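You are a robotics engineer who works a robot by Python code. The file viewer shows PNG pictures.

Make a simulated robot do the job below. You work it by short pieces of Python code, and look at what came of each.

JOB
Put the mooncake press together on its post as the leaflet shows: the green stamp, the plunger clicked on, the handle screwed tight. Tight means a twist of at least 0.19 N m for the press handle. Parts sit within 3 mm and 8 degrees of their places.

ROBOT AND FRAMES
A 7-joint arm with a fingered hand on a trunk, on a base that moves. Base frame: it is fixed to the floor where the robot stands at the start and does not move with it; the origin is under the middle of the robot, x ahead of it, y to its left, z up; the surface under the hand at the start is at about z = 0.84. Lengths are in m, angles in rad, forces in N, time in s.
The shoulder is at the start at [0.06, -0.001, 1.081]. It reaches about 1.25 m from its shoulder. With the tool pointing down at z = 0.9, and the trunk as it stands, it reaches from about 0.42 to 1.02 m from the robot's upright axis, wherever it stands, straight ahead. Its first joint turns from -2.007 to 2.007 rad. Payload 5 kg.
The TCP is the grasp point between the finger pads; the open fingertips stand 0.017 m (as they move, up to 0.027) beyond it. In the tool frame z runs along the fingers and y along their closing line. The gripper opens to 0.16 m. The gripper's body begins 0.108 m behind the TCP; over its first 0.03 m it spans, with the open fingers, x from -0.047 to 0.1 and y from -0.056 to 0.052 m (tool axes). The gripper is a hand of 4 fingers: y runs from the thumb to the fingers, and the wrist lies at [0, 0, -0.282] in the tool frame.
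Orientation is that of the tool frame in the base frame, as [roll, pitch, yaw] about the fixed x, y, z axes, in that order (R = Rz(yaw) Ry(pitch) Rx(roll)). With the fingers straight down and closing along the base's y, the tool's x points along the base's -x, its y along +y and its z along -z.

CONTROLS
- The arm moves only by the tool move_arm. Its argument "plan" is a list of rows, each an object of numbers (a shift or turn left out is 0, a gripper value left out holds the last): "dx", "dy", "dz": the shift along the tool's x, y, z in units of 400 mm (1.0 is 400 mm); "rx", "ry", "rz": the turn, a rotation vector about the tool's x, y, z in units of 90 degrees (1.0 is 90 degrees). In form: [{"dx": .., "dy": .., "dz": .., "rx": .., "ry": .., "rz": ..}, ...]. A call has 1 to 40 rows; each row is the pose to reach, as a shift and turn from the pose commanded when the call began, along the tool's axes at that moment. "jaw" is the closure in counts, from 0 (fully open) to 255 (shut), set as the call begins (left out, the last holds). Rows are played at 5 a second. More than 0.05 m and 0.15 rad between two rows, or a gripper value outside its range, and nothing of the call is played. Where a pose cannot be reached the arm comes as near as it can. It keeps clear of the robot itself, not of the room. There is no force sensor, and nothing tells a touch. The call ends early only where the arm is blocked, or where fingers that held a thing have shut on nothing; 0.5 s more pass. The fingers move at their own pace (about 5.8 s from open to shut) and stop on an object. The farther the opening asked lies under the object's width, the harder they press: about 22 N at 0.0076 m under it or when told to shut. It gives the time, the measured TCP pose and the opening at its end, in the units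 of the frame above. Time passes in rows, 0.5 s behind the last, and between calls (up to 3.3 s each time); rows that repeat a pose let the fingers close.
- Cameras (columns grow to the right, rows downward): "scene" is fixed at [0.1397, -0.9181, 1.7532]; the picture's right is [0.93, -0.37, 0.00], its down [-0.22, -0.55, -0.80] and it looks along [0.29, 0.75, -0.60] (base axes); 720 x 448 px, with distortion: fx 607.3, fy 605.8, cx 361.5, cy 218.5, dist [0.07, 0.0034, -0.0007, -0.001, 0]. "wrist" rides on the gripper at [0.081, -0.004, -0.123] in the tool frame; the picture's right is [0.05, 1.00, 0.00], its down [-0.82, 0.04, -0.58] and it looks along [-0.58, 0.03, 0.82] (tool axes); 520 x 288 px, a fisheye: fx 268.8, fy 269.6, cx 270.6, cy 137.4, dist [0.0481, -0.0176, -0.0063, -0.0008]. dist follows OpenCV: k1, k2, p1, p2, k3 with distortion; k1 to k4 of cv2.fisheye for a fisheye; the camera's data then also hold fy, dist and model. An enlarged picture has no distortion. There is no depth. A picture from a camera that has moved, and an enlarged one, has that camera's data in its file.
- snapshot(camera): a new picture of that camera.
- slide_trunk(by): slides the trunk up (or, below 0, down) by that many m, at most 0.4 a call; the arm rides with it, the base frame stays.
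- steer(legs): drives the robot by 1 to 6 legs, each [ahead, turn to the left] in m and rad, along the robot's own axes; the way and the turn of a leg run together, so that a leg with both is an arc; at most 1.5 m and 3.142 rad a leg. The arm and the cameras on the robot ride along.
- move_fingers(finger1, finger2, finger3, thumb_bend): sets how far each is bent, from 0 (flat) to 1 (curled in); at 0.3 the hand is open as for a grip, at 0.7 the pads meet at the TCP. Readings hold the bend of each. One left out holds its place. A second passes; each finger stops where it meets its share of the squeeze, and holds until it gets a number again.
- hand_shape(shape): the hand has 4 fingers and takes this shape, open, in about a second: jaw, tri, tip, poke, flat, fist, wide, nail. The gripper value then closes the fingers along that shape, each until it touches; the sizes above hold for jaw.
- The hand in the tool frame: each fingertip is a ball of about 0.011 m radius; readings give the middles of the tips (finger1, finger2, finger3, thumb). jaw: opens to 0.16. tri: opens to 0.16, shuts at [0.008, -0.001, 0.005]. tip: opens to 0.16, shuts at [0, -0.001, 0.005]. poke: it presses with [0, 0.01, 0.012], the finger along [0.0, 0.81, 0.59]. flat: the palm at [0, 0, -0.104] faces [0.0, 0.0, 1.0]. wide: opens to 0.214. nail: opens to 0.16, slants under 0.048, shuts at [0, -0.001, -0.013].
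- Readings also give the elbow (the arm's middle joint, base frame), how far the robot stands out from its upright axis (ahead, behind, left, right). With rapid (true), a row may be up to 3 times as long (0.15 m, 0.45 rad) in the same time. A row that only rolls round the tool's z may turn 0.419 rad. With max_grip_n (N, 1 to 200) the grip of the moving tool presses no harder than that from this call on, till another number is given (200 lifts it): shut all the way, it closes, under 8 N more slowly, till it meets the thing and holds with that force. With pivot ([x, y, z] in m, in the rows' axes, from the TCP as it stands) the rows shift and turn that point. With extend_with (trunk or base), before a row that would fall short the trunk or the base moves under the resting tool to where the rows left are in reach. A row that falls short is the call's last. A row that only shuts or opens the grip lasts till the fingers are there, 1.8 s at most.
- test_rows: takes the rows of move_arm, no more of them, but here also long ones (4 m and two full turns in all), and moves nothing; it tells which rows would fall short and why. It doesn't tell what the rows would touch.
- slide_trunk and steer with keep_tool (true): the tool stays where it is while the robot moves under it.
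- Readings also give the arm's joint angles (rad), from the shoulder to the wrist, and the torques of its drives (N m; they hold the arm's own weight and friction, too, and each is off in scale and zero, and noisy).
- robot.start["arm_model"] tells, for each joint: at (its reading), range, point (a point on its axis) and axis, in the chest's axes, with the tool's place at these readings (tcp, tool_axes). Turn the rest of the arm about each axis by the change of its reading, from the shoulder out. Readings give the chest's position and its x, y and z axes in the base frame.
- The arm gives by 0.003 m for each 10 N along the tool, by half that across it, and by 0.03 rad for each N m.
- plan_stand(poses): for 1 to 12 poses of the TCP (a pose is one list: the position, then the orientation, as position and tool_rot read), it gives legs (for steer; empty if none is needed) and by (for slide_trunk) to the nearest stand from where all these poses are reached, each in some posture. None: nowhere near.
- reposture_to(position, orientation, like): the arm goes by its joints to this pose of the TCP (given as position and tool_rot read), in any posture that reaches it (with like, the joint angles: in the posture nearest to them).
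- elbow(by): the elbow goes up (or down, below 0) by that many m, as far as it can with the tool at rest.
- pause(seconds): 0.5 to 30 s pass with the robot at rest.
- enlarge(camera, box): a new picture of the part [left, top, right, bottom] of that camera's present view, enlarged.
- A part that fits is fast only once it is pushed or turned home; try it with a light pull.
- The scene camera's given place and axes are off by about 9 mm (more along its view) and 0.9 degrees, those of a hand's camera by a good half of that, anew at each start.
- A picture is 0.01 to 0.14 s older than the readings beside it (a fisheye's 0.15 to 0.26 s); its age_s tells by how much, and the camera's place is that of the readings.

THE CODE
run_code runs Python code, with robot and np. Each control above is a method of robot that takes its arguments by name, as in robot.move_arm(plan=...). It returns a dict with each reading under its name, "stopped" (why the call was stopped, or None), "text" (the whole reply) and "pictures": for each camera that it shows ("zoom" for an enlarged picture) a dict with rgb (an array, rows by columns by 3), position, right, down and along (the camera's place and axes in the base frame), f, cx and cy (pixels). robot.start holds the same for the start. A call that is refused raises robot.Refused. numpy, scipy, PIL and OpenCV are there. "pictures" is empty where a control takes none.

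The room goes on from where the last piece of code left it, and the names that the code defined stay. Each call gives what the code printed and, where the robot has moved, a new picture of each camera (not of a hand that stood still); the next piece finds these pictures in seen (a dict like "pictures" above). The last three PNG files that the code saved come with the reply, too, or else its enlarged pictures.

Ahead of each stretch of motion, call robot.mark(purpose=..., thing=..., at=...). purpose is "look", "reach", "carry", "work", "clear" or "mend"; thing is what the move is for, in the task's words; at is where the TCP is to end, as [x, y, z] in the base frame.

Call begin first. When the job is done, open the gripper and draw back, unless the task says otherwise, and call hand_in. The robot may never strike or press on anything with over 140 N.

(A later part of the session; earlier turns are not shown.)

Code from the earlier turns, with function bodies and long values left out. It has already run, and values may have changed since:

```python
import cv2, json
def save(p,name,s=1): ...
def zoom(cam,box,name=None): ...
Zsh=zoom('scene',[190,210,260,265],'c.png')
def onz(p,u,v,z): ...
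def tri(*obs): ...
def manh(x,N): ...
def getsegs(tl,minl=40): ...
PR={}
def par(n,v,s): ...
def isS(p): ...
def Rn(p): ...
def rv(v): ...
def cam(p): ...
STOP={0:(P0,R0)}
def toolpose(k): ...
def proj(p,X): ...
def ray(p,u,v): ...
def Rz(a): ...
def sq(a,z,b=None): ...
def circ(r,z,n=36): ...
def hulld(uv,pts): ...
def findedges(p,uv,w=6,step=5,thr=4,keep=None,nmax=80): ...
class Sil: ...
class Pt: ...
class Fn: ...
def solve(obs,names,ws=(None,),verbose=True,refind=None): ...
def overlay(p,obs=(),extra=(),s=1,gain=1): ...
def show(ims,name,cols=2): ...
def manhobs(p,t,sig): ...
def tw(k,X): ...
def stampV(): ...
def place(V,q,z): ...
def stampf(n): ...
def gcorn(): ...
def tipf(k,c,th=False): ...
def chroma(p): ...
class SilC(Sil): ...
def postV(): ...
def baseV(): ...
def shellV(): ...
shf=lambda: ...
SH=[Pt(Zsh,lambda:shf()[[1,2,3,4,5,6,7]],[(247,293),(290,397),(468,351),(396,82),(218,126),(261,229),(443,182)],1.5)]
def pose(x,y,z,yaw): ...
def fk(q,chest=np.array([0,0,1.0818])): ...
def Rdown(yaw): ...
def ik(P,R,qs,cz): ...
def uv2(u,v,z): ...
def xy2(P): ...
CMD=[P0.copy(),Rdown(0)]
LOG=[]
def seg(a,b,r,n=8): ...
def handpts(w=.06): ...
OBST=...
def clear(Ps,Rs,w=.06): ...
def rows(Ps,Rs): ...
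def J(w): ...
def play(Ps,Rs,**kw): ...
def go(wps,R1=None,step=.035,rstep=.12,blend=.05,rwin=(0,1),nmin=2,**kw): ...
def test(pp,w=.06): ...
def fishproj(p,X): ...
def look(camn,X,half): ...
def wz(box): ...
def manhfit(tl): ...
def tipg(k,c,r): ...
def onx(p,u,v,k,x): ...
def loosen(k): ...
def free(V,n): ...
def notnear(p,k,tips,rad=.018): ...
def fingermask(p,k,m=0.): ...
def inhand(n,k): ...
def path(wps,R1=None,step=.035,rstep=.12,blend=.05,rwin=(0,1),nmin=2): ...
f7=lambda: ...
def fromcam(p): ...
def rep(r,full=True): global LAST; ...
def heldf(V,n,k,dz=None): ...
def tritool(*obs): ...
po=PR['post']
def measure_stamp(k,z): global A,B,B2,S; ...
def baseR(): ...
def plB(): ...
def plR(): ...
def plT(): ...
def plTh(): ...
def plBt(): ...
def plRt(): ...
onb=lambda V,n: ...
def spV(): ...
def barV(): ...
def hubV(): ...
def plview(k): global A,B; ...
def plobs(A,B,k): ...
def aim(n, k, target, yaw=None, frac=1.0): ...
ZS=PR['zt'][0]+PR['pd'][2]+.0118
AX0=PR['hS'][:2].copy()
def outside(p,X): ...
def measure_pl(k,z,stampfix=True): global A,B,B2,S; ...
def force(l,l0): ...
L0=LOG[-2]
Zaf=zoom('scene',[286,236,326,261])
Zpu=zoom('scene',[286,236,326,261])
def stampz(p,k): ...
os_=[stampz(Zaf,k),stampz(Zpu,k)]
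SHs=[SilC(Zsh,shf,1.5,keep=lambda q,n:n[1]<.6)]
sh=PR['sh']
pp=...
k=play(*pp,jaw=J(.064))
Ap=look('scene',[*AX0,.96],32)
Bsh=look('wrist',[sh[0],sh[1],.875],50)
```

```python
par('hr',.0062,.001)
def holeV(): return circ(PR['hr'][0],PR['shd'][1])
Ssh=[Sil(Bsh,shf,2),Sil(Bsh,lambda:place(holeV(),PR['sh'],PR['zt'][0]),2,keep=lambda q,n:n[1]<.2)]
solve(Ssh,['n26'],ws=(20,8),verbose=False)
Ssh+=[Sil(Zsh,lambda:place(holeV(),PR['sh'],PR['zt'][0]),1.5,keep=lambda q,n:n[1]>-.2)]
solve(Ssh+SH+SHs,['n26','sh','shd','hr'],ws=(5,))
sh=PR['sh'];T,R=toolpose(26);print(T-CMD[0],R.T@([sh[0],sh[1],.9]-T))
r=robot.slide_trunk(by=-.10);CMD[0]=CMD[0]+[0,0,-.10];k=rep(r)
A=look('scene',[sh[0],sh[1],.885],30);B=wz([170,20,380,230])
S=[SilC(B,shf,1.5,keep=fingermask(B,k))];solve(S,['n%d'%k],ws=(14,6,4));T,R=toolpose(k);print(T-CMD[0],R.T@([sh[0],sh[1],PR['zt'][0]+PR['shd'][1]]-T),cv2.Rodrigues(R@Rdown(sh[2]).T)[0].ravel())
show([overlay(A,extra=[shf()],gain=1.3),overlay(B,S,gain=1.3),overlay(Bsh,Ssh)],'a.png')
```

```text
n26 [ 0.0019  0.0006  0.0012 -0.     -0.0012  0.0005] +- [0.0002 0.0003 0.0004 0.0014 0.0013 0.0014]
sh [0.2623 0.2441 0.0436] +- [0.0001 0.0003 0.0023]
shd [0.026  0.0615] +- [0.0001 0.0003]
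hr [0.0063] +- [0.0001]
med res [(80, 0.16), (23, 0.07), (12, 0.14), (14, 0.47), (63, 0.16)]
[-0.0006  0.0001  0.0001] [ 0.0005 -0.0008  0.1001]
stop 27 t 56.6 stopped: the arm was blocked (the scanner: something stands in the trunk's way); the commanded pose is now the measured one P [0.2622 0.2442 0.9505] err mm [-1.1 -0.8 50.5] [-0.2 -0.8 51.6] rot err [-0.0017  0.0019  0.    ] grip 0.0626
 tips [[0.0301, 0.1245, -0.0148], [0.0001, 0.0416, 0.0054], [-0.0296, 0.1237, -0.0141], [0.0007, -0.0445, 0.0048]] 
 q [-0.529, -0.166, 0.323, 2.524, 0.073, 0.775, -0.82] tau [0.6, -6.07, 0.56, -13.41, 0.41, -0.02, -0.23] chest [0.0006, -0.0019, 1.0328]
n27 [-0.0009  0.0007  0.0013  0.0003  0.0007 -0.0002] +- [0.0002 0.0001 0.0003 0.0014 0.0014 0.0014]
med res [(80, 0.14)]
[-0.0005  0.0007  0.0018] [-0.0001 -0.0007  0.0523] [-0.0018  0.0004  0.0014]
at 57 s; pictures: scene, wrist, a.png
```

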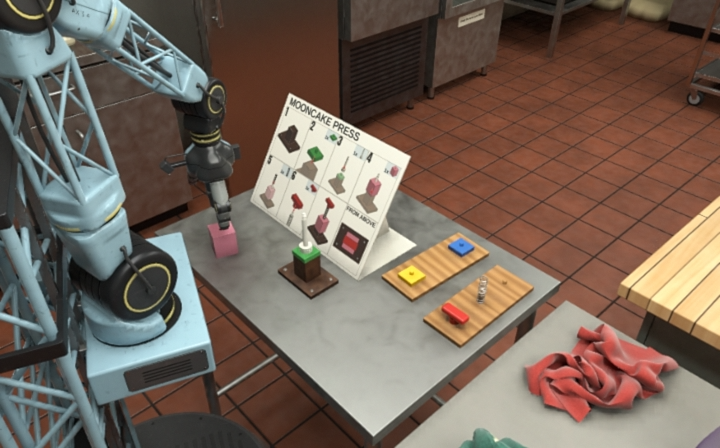

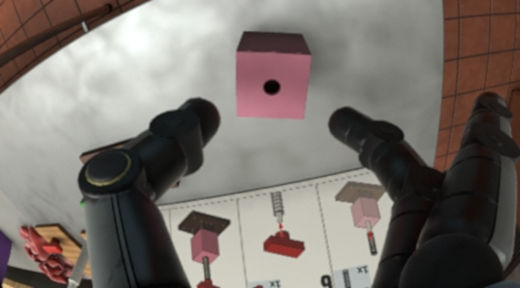

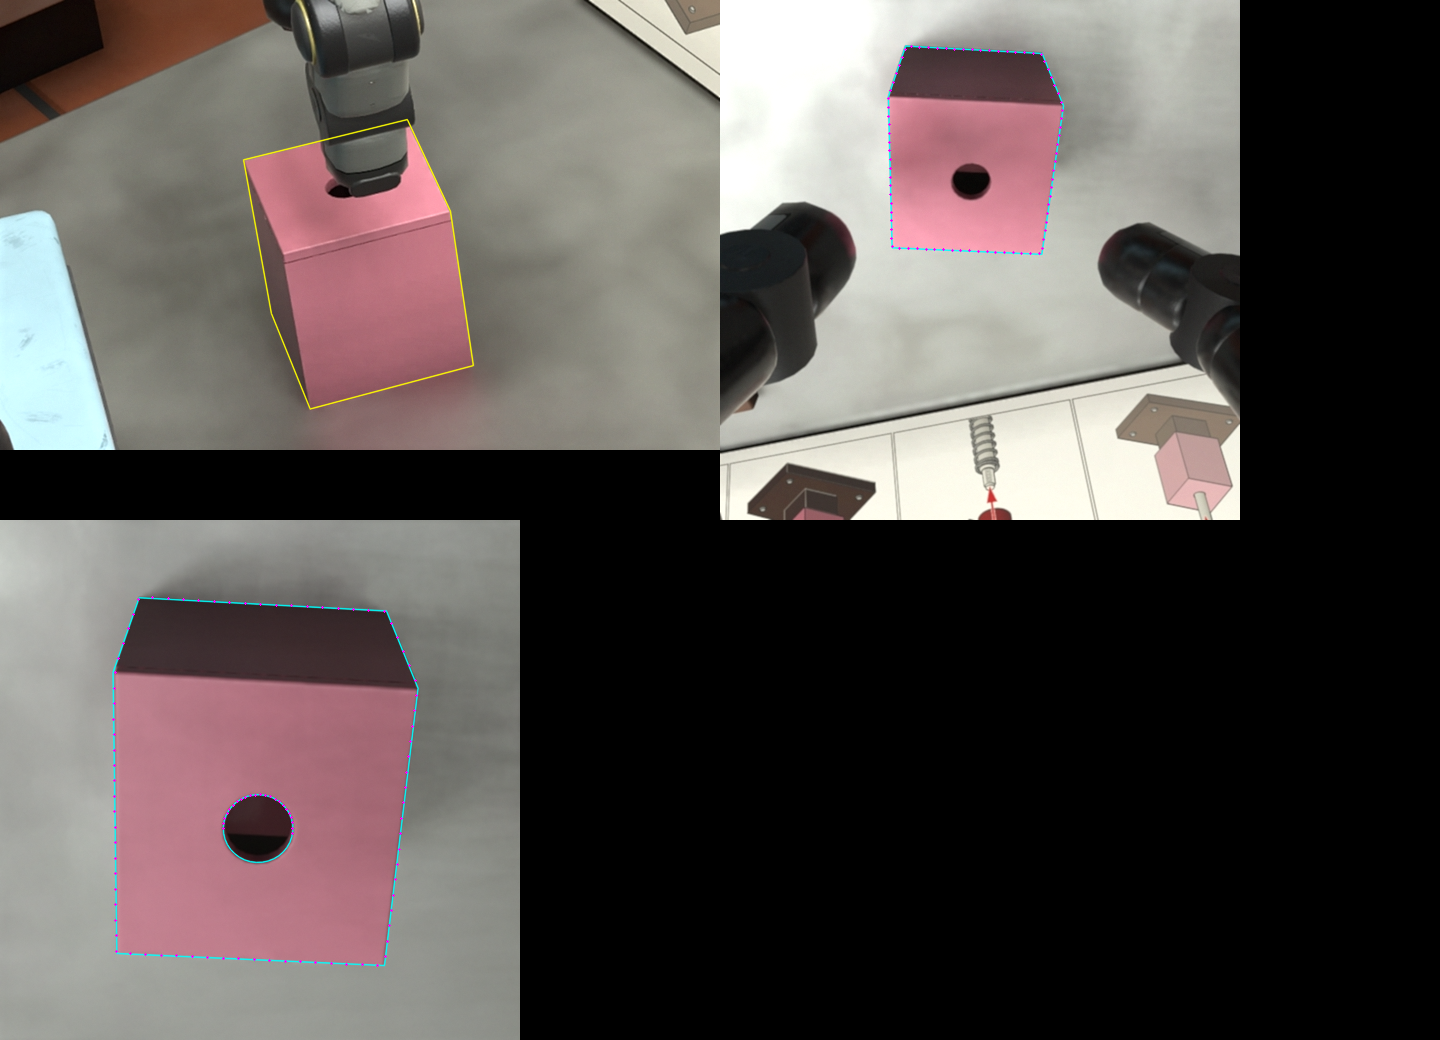

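```python
T,R=toolpose(k);ZSH=PR['zt'][0]+PR['shd'][1]
for lean in (4,7,10):
    R1=rv(Rz(sh[2])@[0,np.radians(lean),0])@Rdown(sh[2])
    tg=np.array([sh[0],sh[1],ZSH-.013])-R1@[0,0,.005]+(CMD[0]-T)
    pp=path([tg],R1,step=.012,rwin=(0,.7));print(lean,tg);test(pp,.064);print(ik(tg,R1,np.array(LAST['joint angles']),1.0328))
```

```text
4 [0.2631 0.2434 0.8907]
9 rows {'leaflet': np.float64(0.092), 'spring': np.float64(0.531), 'handle': np.float64(0.466), 'post': np.float64(0.132), 'rod': np.float64(0.152)} every row is in reach
fingertips at the last pose, as now bent (base frame): [[0.229, 0.367, 0.908], [0.261, 0.285, 0.885], [0.289, 0.369, 0.905], [0.265, 0.199, 0.886]]
(array([-0.5026, -0.0062,  0.3277,  2.5632,  0.0869,  0.6352, -0.8554]), np.float64(6.904276998448091e-06))
7 [0.2633 0.2434 0.8907]
9 rows {'leaflet': np.float64(0.09), 'spring': np.float64(0.528), 'handle': np.float64(0.464), 'post': np.float64(0.13), 'rod': np.float64(0.149)} every row is in reach
fingertips at the last pose, as now bent (base frame): [[0.23, 0.367, 0.91], [0.261, 0.285, 0.885], [0.29, 0.369, 0.903], [0.265, 0.199, 0.886]]
(array([-0.4211,  0.0179,  0.3817,  2.5421,  0.1241,  0.6752, -0.9118]), np.float64(7.327666276799286e-06))
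10 [0.2636 0.2434 0.8907]
9 rows {'leaflet': np.float64(0.089), 'spring': np.float64(0.526), 'handle': np.float64(0.462), 'post': np.float64(0.127), 'rod': np.float64(0.145)} every row is in reach
fingertips at the last pose, as now bent (base frame): [[0.232, 0.367, 0.911], [0.261, 0.285, 0.885], [0.291, 0.369, 0.901], [0.265, 0.199, 0.886]]
(array([-0.4071,  0.0436,  0.3704,  2.5209,  0.1543,  0.7158, -0.9595]), np.float64(5.2903353381029256e-06))
at 57 s; pictures: scene, wrist
```

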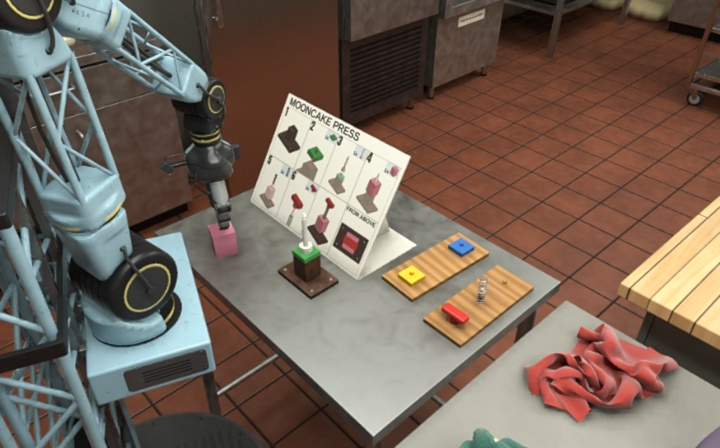

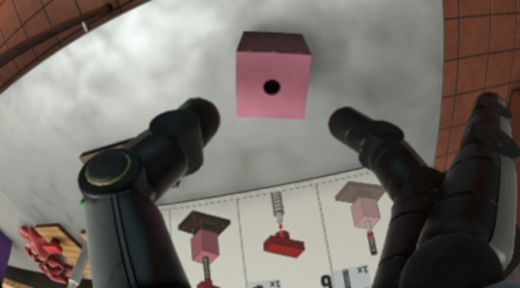

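```python
R1=rv(Rz(sh[2])@[0,np.radians(7),0])@Rdown(sh[2])
tg=np.array([sh[0],sh[1],ZSH-.013])-R1@[0,0,.005]+(CMD[0]-T)
k=go([tg],R1,step=.012,rwin=(0,.7),jaw=J(.060))
A=look('scene',[sh[0],sh[1],.885],30);B=wz([170,20,380,230])
S=[SilC(B,shf,1.5,keep=fingermask(B,k))];solve(S,['n%d'%k],ws=(14,6,4));T,R=toolpose(k);print(T-CMD[0],R.T@([sh[0],sh[1],ZSH-.013]-T))
show([overlay(A,extra=[shf()],gain=1.3),overlay(B,S,gain=1.3)],'a.png')
```

```text
stop 28 t 58.6 stopped: None P [0.2638 0.2444 0.8917] err mm [0.5 1.  1. ] [-0.2  1.2  2.8] rot err [ 0.0006 -0.0011  0.0029] grip 0.06
 tips [[0.0301, 0.1245, -0.0148], [-0.0003, 0.0412, 0.0062], [-0.0295, 0.1259, -0.0149], [0.0001, -0.0433, 0.0037]] 
 q [-0.517, 0.016, 0.288, 2.539, 0.124, 0.677, -0.915] tau [0.67, -12.77, 1.3, -11.34, 0.68, 0.23, -0.26] chest [0.0008, -0.0018, 1.0328]
n28 [ 0.0002 -0.0006  0.0005  0.0001  0.0002 -0.0002] +- [0.0001 0.0001 0.0002 0.0014 0.0014 0.0014]
med res [(68, 0.12)]
[0.0001 0.0006 0.0033] [0.0004 0.0001 0.0065]
at 59 s; pictures: scene, wrist, a.png
```

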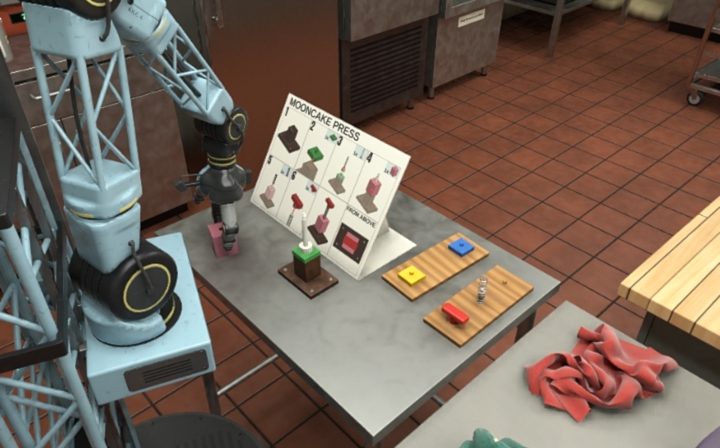

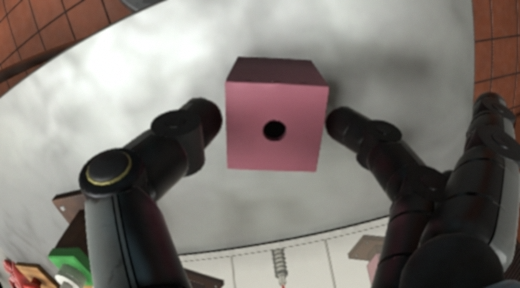

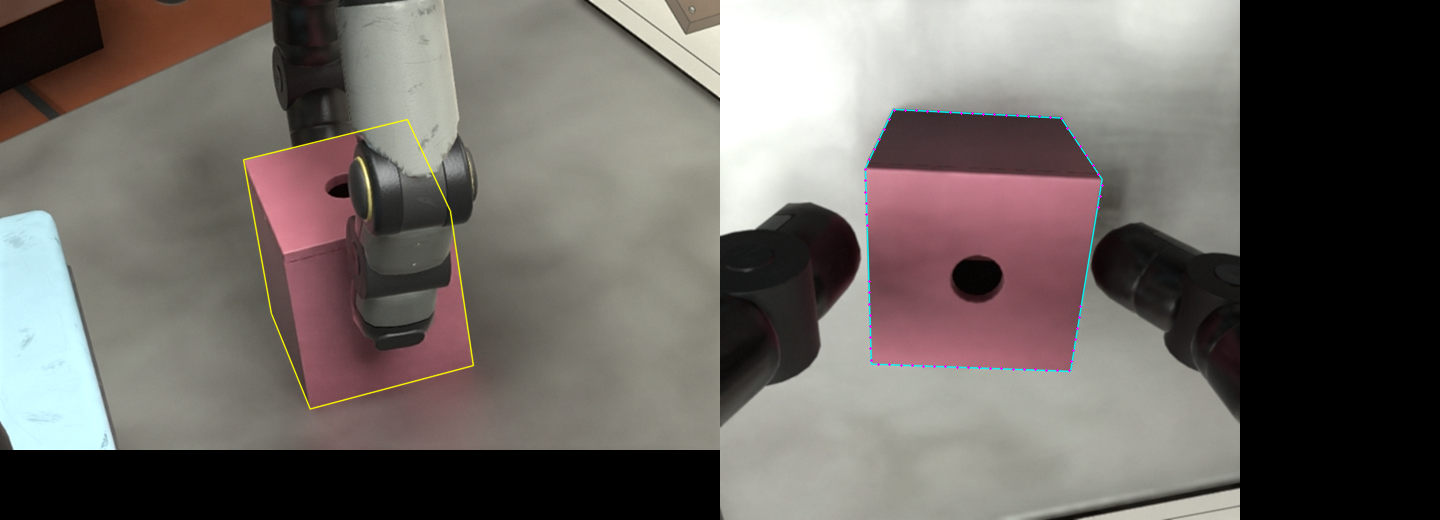

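```python
par('hH',[sh[0],sh[1],PR['zt'][0],0,0,sh[2]],[.003]*3+[.05]*3)
YS=(po[2]+PR['hS'][5])/2
tg,R1=aim('hH',k,[*AX0,.972],yaw=YS);print(tg)
k=play([CMD[0]]*2,[CMD[1]]*2,jaw=255,max_grip_n=14)
assert .044<LAST['grip_width']<.054
robot.mark(purpose='carry',thing='pink shell',at=[float(tg[0]),float(tg[1]),.932])
pp=path([CMD[0]*[1,1,0]+[.005,.005,1.0],[.345,.19,1.10],tg*[1,1,0]+[0,0,1.105],tg],R1,blend=.04,step=.035,rwin=(.1,.75))
test(pp,.052)
d0=PR['hH'][:3]-CMD[0]
print(np.round([[np.linalg.norm((P+d0)[:2]-AX0),(P+d0)[2]] for P in pp[0]],3).T)
```

```text
[0.4146 0.0733 1.0237]
stop 29 t 60.3 stopped: None P [0.2636 0.2443 0.8918] err mm [0.3 0.9 1.1] [-0.4  1.1  2.8] rot err [ 0.0018 -0.0041  0.0038] grip 0.0471
 tips [[0.0298, 0.1061, -0.0019], [0.0, 0.034, 0.0055], [-0.03, 0.1062, -0.0009], [0.0001, -0.0348, 0.0043]] 
 q [-0.517, 0.016, 0.288, 2.541, 0.124, 0.675, -0.915] tau [0.64, -12.01, 1.48, -11.88, 0.64, 0.21, -0.24] chest [0.0006, -0.0019, 1.0328]
17 rows {'leaflet': np.float64(0.093), 'spring': np.float64(0.337), 'handle': np.float64(0.287), 'post': np.float64(0.072), 'rod': np.float64(0.017)} every row is in reach
fingertips at the last pose, as now bent (base frame): [[0.349, 0.161, 1.029], [0.402, 0.104, 1.018], [0.405, 0.183, 1.022], [0.426, 0.04, 1.02]]
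[[0.228 0.228 0.228 0.226 0.213 0.192 0.17  0.147 0.117 0.084 0.051 0.018 0.001 0.    0.    0.    0.   ]
 [0.846 0.866 0.899 0.932 0.962 0.987 1.011 1.033 1.047 1.05  1.051 1.048 1.023 0.996 0.98  0.973 0.972]]
at 60 s; pictures: scene, wrist
```

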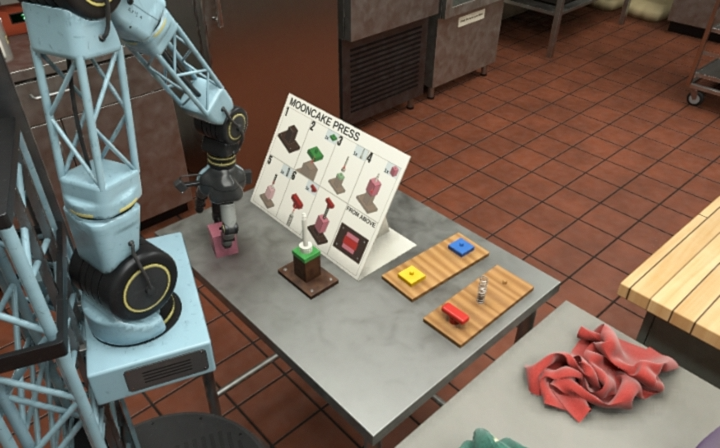

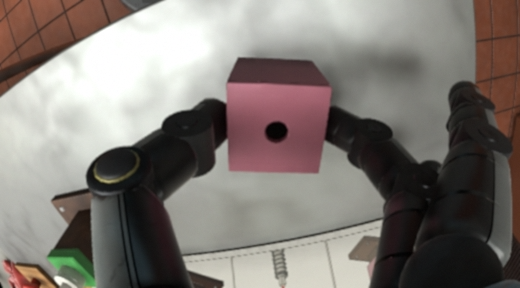

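```python
pp=path([CMD[0]*[1,1,0]+[.005,.005,1.0],[.345,.19,1.10],tg*[1,1,0]+[0,0,1.108],tg],R1,blend=.035,step=.028,rwin=(.1,.75))
k=play(*pp)
def measure_sh(k,z,init=None):
    global A,B,B2,S
    A=look('scene',[*AX0,z+.02],34);B=wz([170,20,380,230]);B2=wz([185,0,365,180])
    par('hH',[*AX0,z,0,0,YS],[.003]*3+[.06]*3)
    if init is not None: PR['hH'][:]=init
    hf=lambda:free(shellV(),'hH')
    S=[SilC(p,hf,1.5,keep=fingermask(p,k)) for p in (A,B)];fm=fingermask(B2,k);o1=outside(B2,free(shellV()*[1.1,1.1,1],'hH'));o2=outside(B2,free(stampV(),'hS'))
    S+=[Sil(B2,baseR,1.5,keep=lambda q,n:fm(q,n) and o1(q) and o2(q)),SilC(B2,lambda:free(stampV(),'hS'),1.5,keep=lambda q,n:fm(q,n) and o1(q))]
    solve(S,['hH','n%d'%k],ws=(14,8,4));inhand('hH',k)
    top=free(np.array([[0,0,PR['shd'][1]]]),'hH')[0]
    print('bottom mm',np.round((PR['hH'][:2]-AX0)*1000,2),'top mm',np.round((top[:2]-AX0)*1000,2),'top z',top[2],'yaw err deg',np.degrees(PR['hH'][5]-YS),'tool-cmd',toolpose(k)[0]-CMD[0])
    show([overlay(p,S,gain=1.4) for p in (A,B,B2)],'a.png')
if not LAST['stopped']: measure_sh(k,.972)
Sp=[Sil(Ap,lambda:free(plB(),'hP'),1.5,keep=lambda q,n:q[1]>275),Sil(Ap,lambda:free(plR(),'hP'),1.5,keep=lambda q,n:abs(n[0])>.95 and q[1]<255),Sil(Ap,lambda:free(plTh(),'hP'),1.5,keep=lambda q,n:q[1]<95)]
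solve(Sp,['hP'],ws=(4,3));print('rod tip',free(np.array([[0,0,.0975]]),'hP')[0]-[*AX0,0])
```

```text
stop 30 t 64.5 stopped: None P [0.4145 0.0726 1.0236] err mm [-0.1 -0.7 -0.1] [-1.8 -1.3  0.1] rot err [ 0.0037 -0.0052 -0.0032] grip 0.0471
 tips [[0.0299, 0.0986, 0.0027], [0.0, 0.034, 0.0055], [-0.0299, 0.0947, 0.0039], [0.0001, -0.0348, 0.0043]] 
 q [-0.33, -0.103, -0.106, 2.286, -0.03, 1.073, -1.693] tau [1.05, -11.87, 1.16, -14.88, 0.54, 0.24, -0.28] chest [0.0006, -0.002, 1.0328]
hH [ 0.4125  0.0729  0.9717 -0.0093 -0.0056  0.3642] +- [0.0001 0.0003 0.0002 0.0055 0.0038 0.0043]
n30 [ 0.0011  0.0012  0.0006  0.0001  0.001  -0.0002] +- [0.0002 0.0002 0.0003 0.0013 0.001  0.0013]
med res [(54, 0.24), (47, 0.23), (51, 0.41), (27, 0.71)]
in hand [-0.0048  0.0002  0.0525] tilt deg [-0.5332 -0.3195] yaw 0.36424431300880467
bottom mm [-1.09 -0.69] top mm [-1.44 -0.11] top z 1.033277404432312 yaw err deg 0.03423423110397907 tool-cmd [-0.0006 -0.0002  0.0007]
hP [ 0.4138  0.0746  0.9208  0.003  -0.0012 -0.    ] +- [0.0001 0.0002 0.0001 0.0047 0.002  0.    ]
med res [(41, 0.11), (44, 0.16), (18, 0.34)]
rod tip [0.0001 0.0007 1.0183]
at 65 s; pictures: scene, wrist, a.png
```

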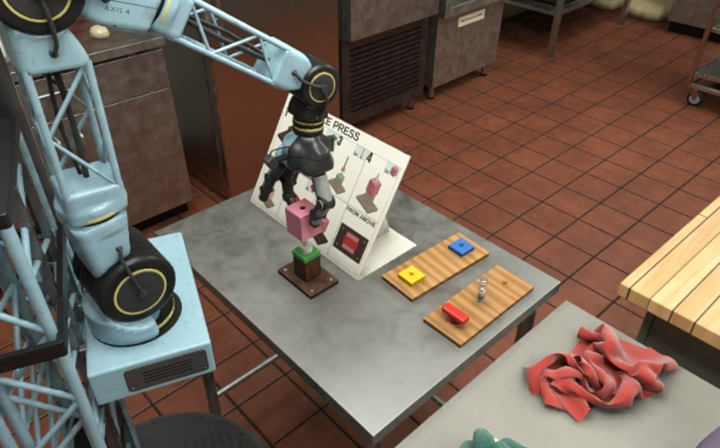

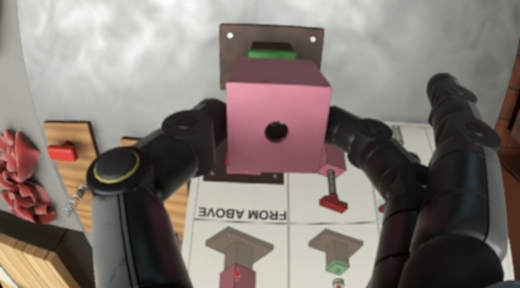

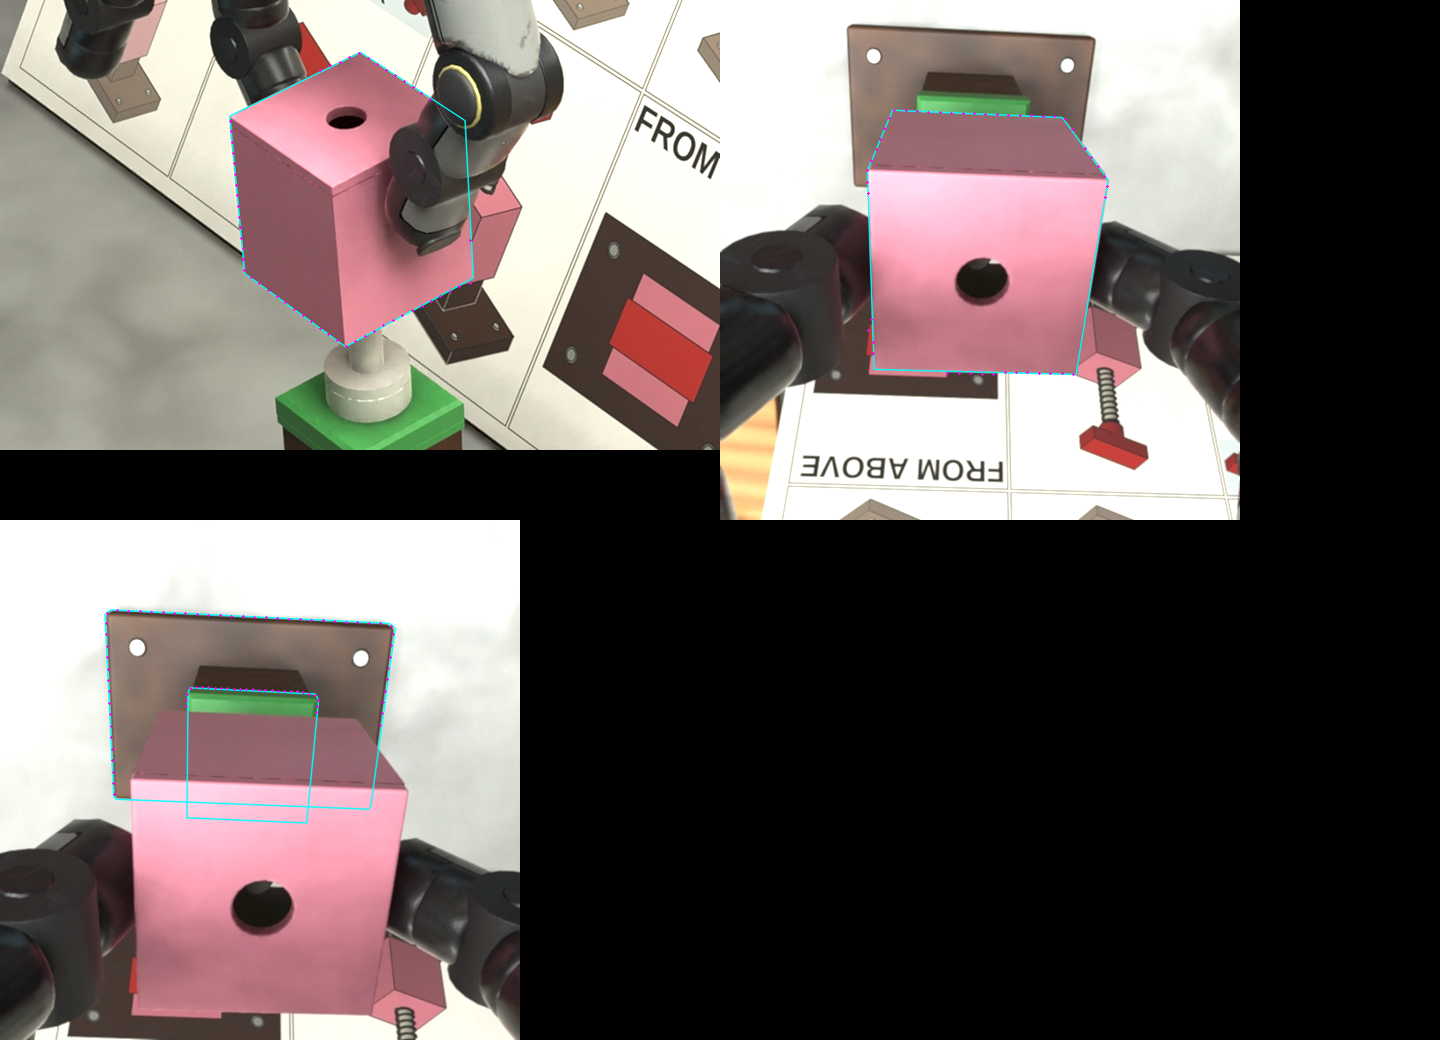

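```python
tg,R1=aim('hH',k,[*(AX0+[.0001,.0002]),1.011-.0615],frac=.7)
k=go([tg+[0,0,.014],tg],R1,step=.006,blend=.004,rwin=(0,.5))
measure_sh(k,1.011-.0615)
h1=look('scene',[*AX0,1.012],9);h2=look('wrist',[*AX0,1.012],26)
par('hP',[*AX0,ZS,0,0,0],[.002,.002,.0001,.02,.02,1e-6])
show([overlay(p,gain=1.2) for p in (h1,h2)]+[overlay(p,extra=[free(holeV(),'hH'),free(plT(),'hP'),free(circ(.0042,1.011-ZS),'hP')],gain=1.2) for p in (h1,h2)],'b.png')
```

```text
stop 31 t 66.2 stopped: None P [0.4159 0.0736 1.0011] err mm [-0.1 -0.2 -0.3] [-0.6 -0.4  0.3] rot err [-0.0011  0.0001 -0.0029] grip 0.0471
 tips [[0.0299, 0.0986, 0.0027], [0.0, 0.034, 0.0055], [-0.0299, 0.0947, 0.0039], [0.0001, -0.0348, 0.0043]] 
 q [-0.326, -0.066, -0.108, 2.309, -0.021, 1.023, -1.702] tau [0.66, -12.71, 1.31, -14.28, 0.34, 0.28, -0.24] chest [0.0007, -0.002, 1.0328]
hH [ 0.4138  0.0739  0.9492 -0.0063  0.001   0.3672] +- [0.0001 0.0003 0.0002 0.005  0.0037 0.0039]
n31 [ 0.0004  0.0004 -0.0002 -0.0001 -0.0002  0.0001] +- [0.0001 0.0002 0.0003 0.0013 0.001  0.0013]
med res [(56, 0.28), (53, 0.22), (49, 0.4), (20, 0.84)]
in hand [-0.0046  0.0004  0.0522] tilt deg [-0.3623  0.0565] yaw 0.3672316852266113
bottom mm [0.22 0.26] top mm [0.28 0.65] top z 1.0107145576702743 yaw err deg 0.20539805101893663 tool-cmd [-0.0002  0.      0.0001]
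at 66 s; pictures: scene, wrist, a.png, b.png
```

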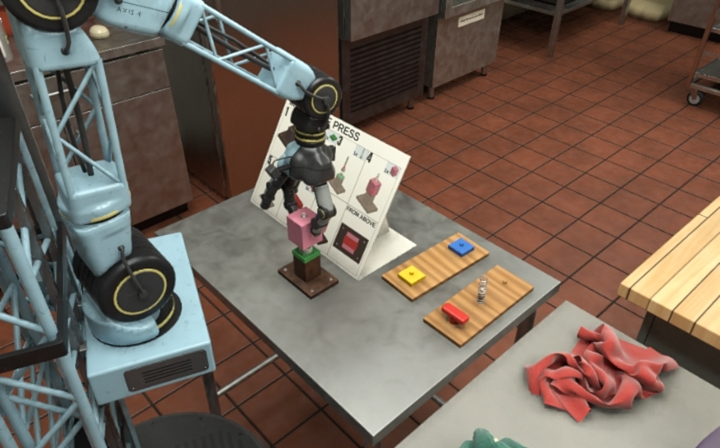

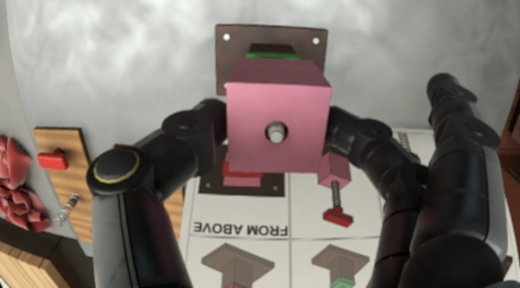

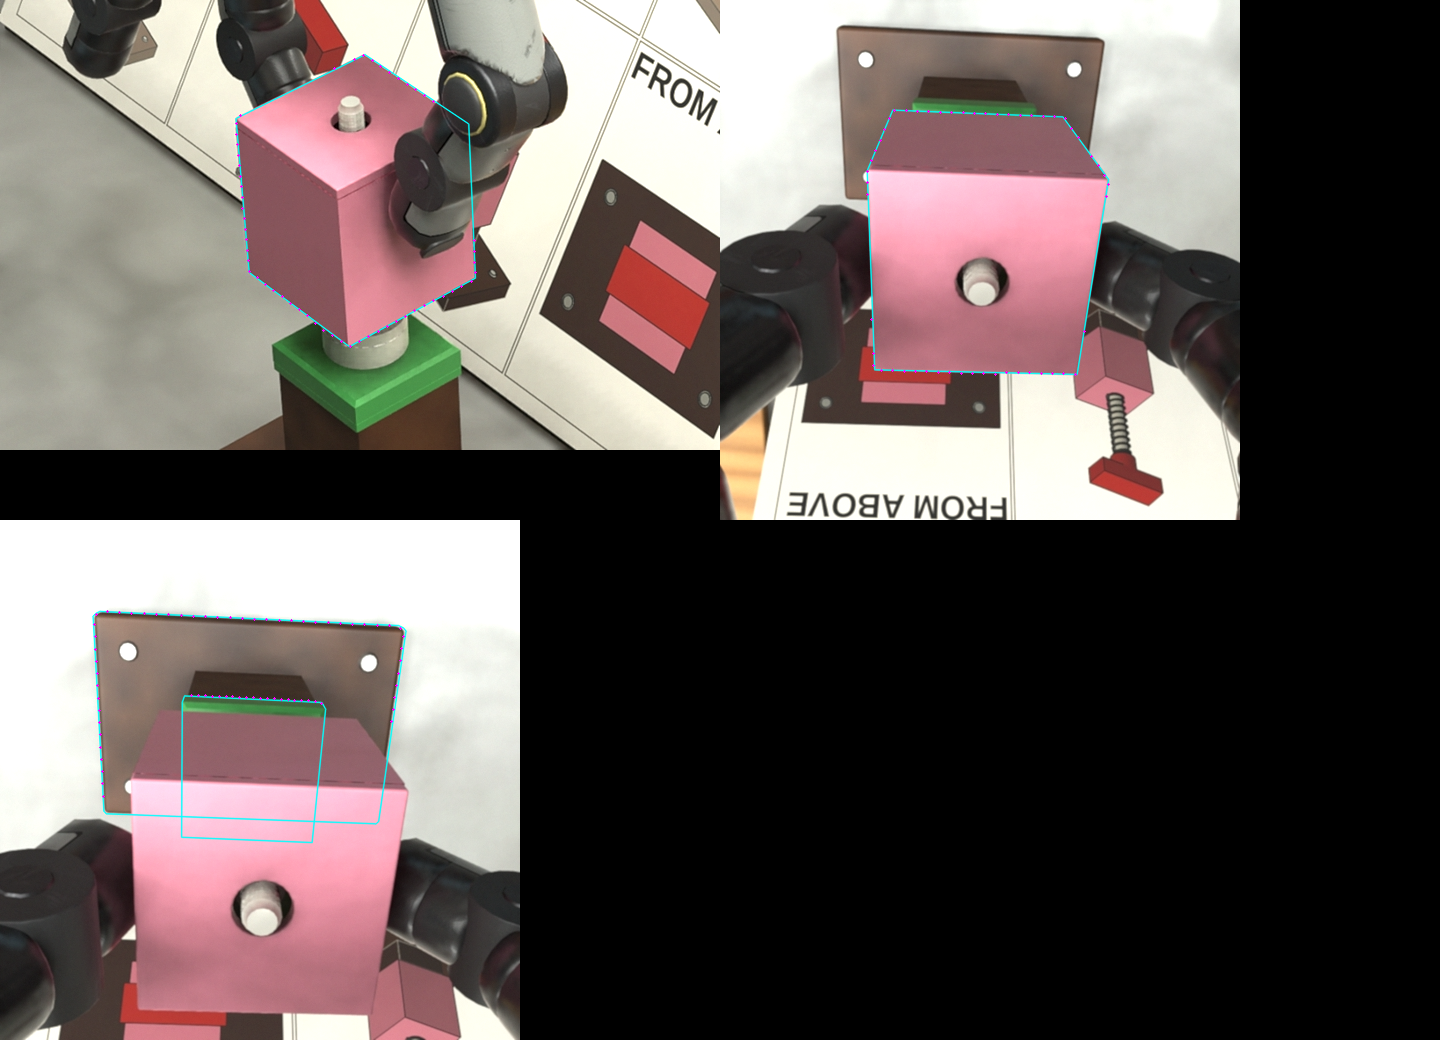

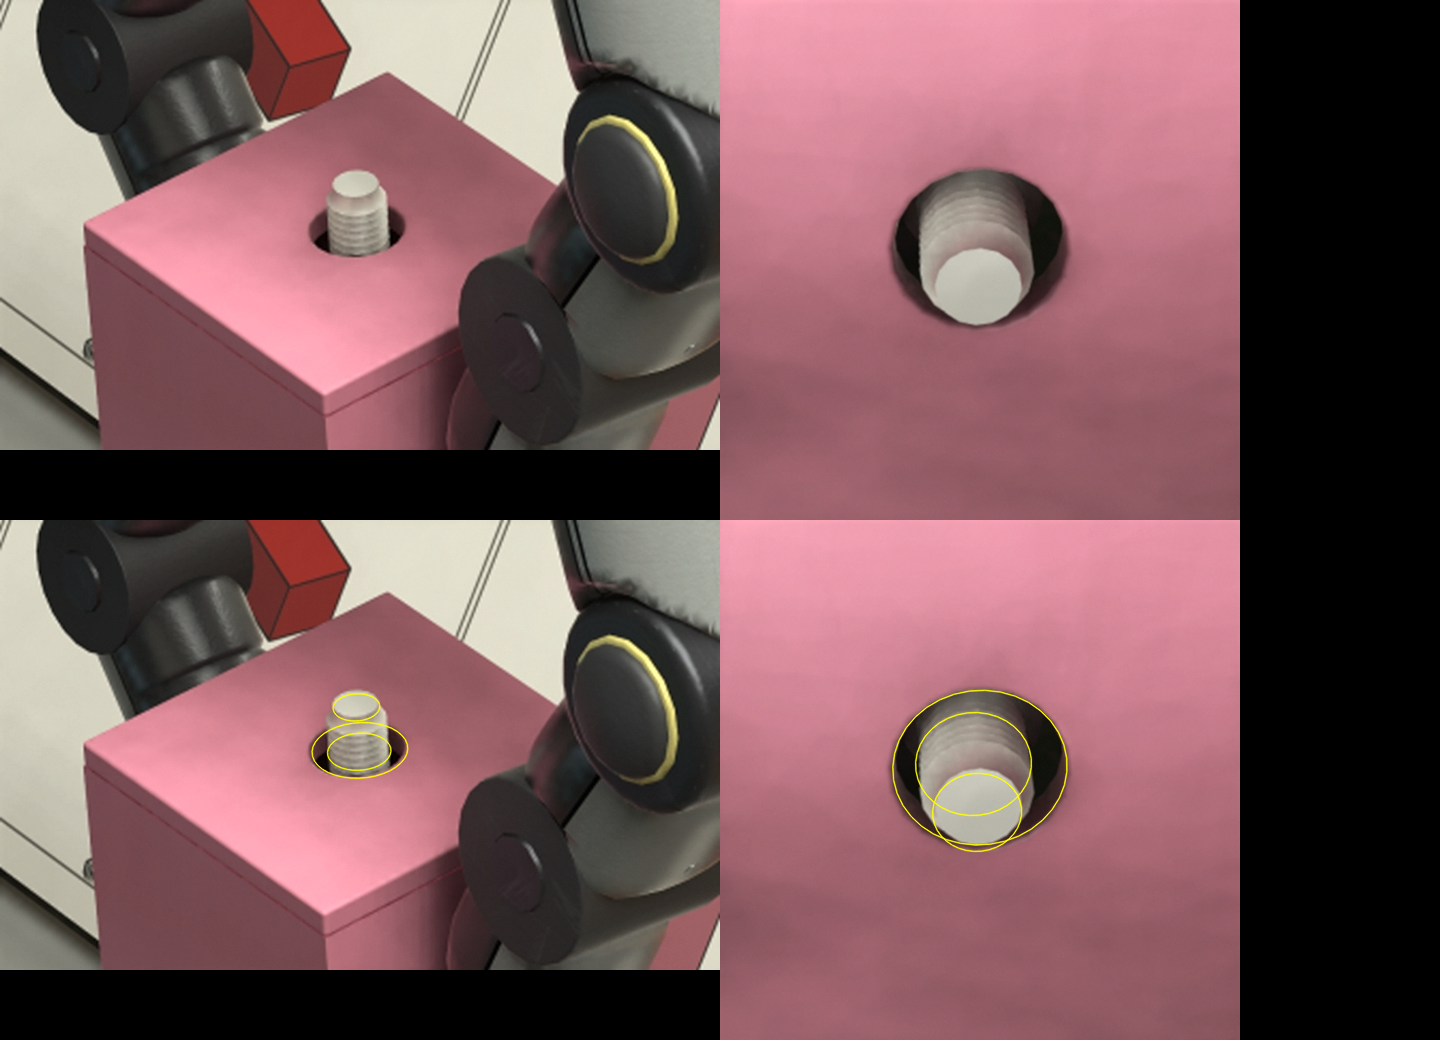

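```python
L0=LOG[-1];d=np.array([-.0001,-.0004,0])
k=go([CMD[0]+d+[0,0,-.002],CMD[0]+d+[0,0,-.034]],Rz(-.002)@CMD[1],step=.006,blend=.001);print('force',force(LOG[-1],L0))
measure_sh(k,.9152)
```

```text
stop 32 t 68.4 stopped: None P [0.4163 0.073  0.9682] err mm [ 0.4 -0.4  0.8] [-1.1 -0.   1.8] rot err [-0.0011  0.0001 -0.0009] grip 0.0471
 tips [[0.0299, 0.0986, 0.0027], [0.0, 0.034, 0.0055], [-0.0299, 0.0947, 0.0039], [0.0001, -0.0348, 0.0043]] 
 q [-0.323, -0.021, -0.11, 2.349, -0.016, 0.934, -1.709] tau [0.5, -13.63, 1.39, -13.64, 0.42, 0.28, -0.21] chest [0.0006, -0.002, 1.0328]
force [ 0.397  -0.2755 -0.0659]
hH [ 0.4137  0.0732  0.9155 -0.0053  0.0008  0.3668] +- [0.0001 0.0003 0.0002 0.0054 0.0039 0.004 ]
n32 [ 0.0009 -0.0003 -0.0011  0.0012  0.0005 -0.0004] +- [0.0001 0.0002 0.0003 0.0014 0.0011 0.0013]
med res [(52, 0.26), (49, 0.19), (48, 0.12)]
in hand [-0.0046  0.0004  0.0524] tilt deg [-0.3041  0.0471] yaw 0.36676102618709994
bottom mm [ 0.13 -0.44] top mm [ 0.18 -0.12] top z 0.9770213662340442 yaw err deg 0.17843127446525356 tool-cmd [-0.0002 -0.0003  0.0007]
at 68 s; pictures: scene, wrist, a.png
```

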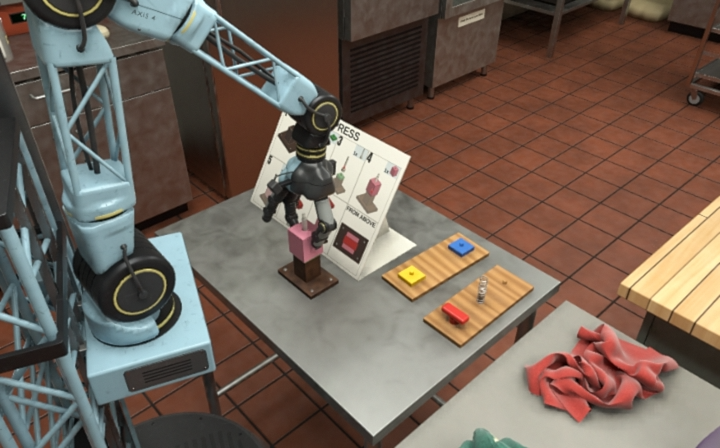

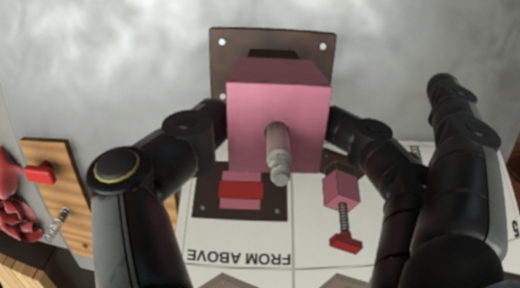

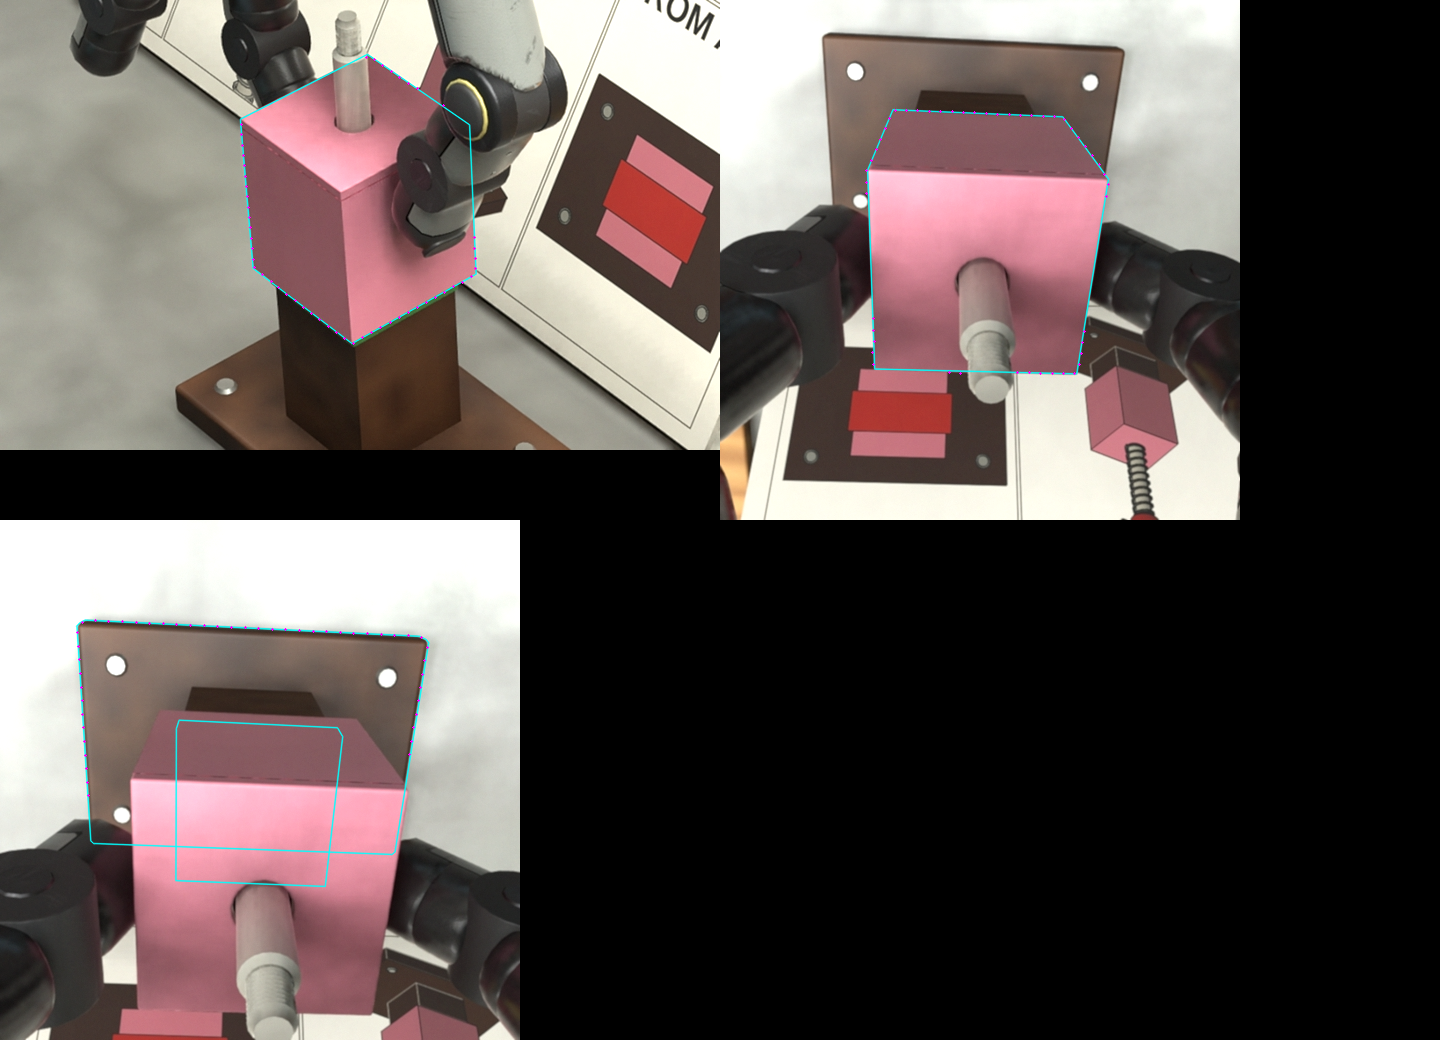

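```python
L0=LOG[-1]
k=go([CMD[0]+[-.0001,.0002,-.0408]],step=.009);print('force',force(LOG[-1],L0))
measure_sh(k,.876)
```

```text
stop 33 t 70.3 stopped: None P [0.4157 0.0722 0.9286] err mm [-0.1 -1.4  2. ] [-0.2 -0.9  3.1] rot err [ 0.0002 -0.0004  0.001 ] grip 0.0474
 tips [[0.0299, 0.0986, 0.0027], [0.0, 0.034, 0.0055], [-0.0299, 0.0947, 0.0039], [0.0001, -0.0348, 0.0043]] 
 q [-0.319, 0.044, -0.108, 2.389, -0.009, 0.831, -1.716] tau [0.51, -13.95, 1.15, -11.72, 0.51, 0.05, -0.25] chest [0.0005, -0.002, 1.0328]
force [ 0.1963 -0.0694  3.2357]
hH [ 0.4136  0.0734  0.8768 -0.0045  0.0059  0.3642] +- [0.0001 0.0003 0.0002 0.0049 0.0039 0.0039]
n33 [ 0.0002  0.0005 -0.0006  0.0007  0.0012  0.0004] +- [0.0001 0.0002 0.0002 0.0014 0.0013 0.0012]
med res [(54, 0.23), (53, 0.22), (48, 0.13)]
in hand [-0.0044  0.0005  0.0522] tilt deg [-0.2586  0.3385] yaw 0.3642256067524365
bottom mm [-0.01 -0.16] top mm [0.36 0.11] top z 0.9383229991278608 yaw err deg 0.03316244156359242 tool-cmd [ 0.     -0.0003  0.0025]
at 70 s; pictures: scene, wrist, a.png
```

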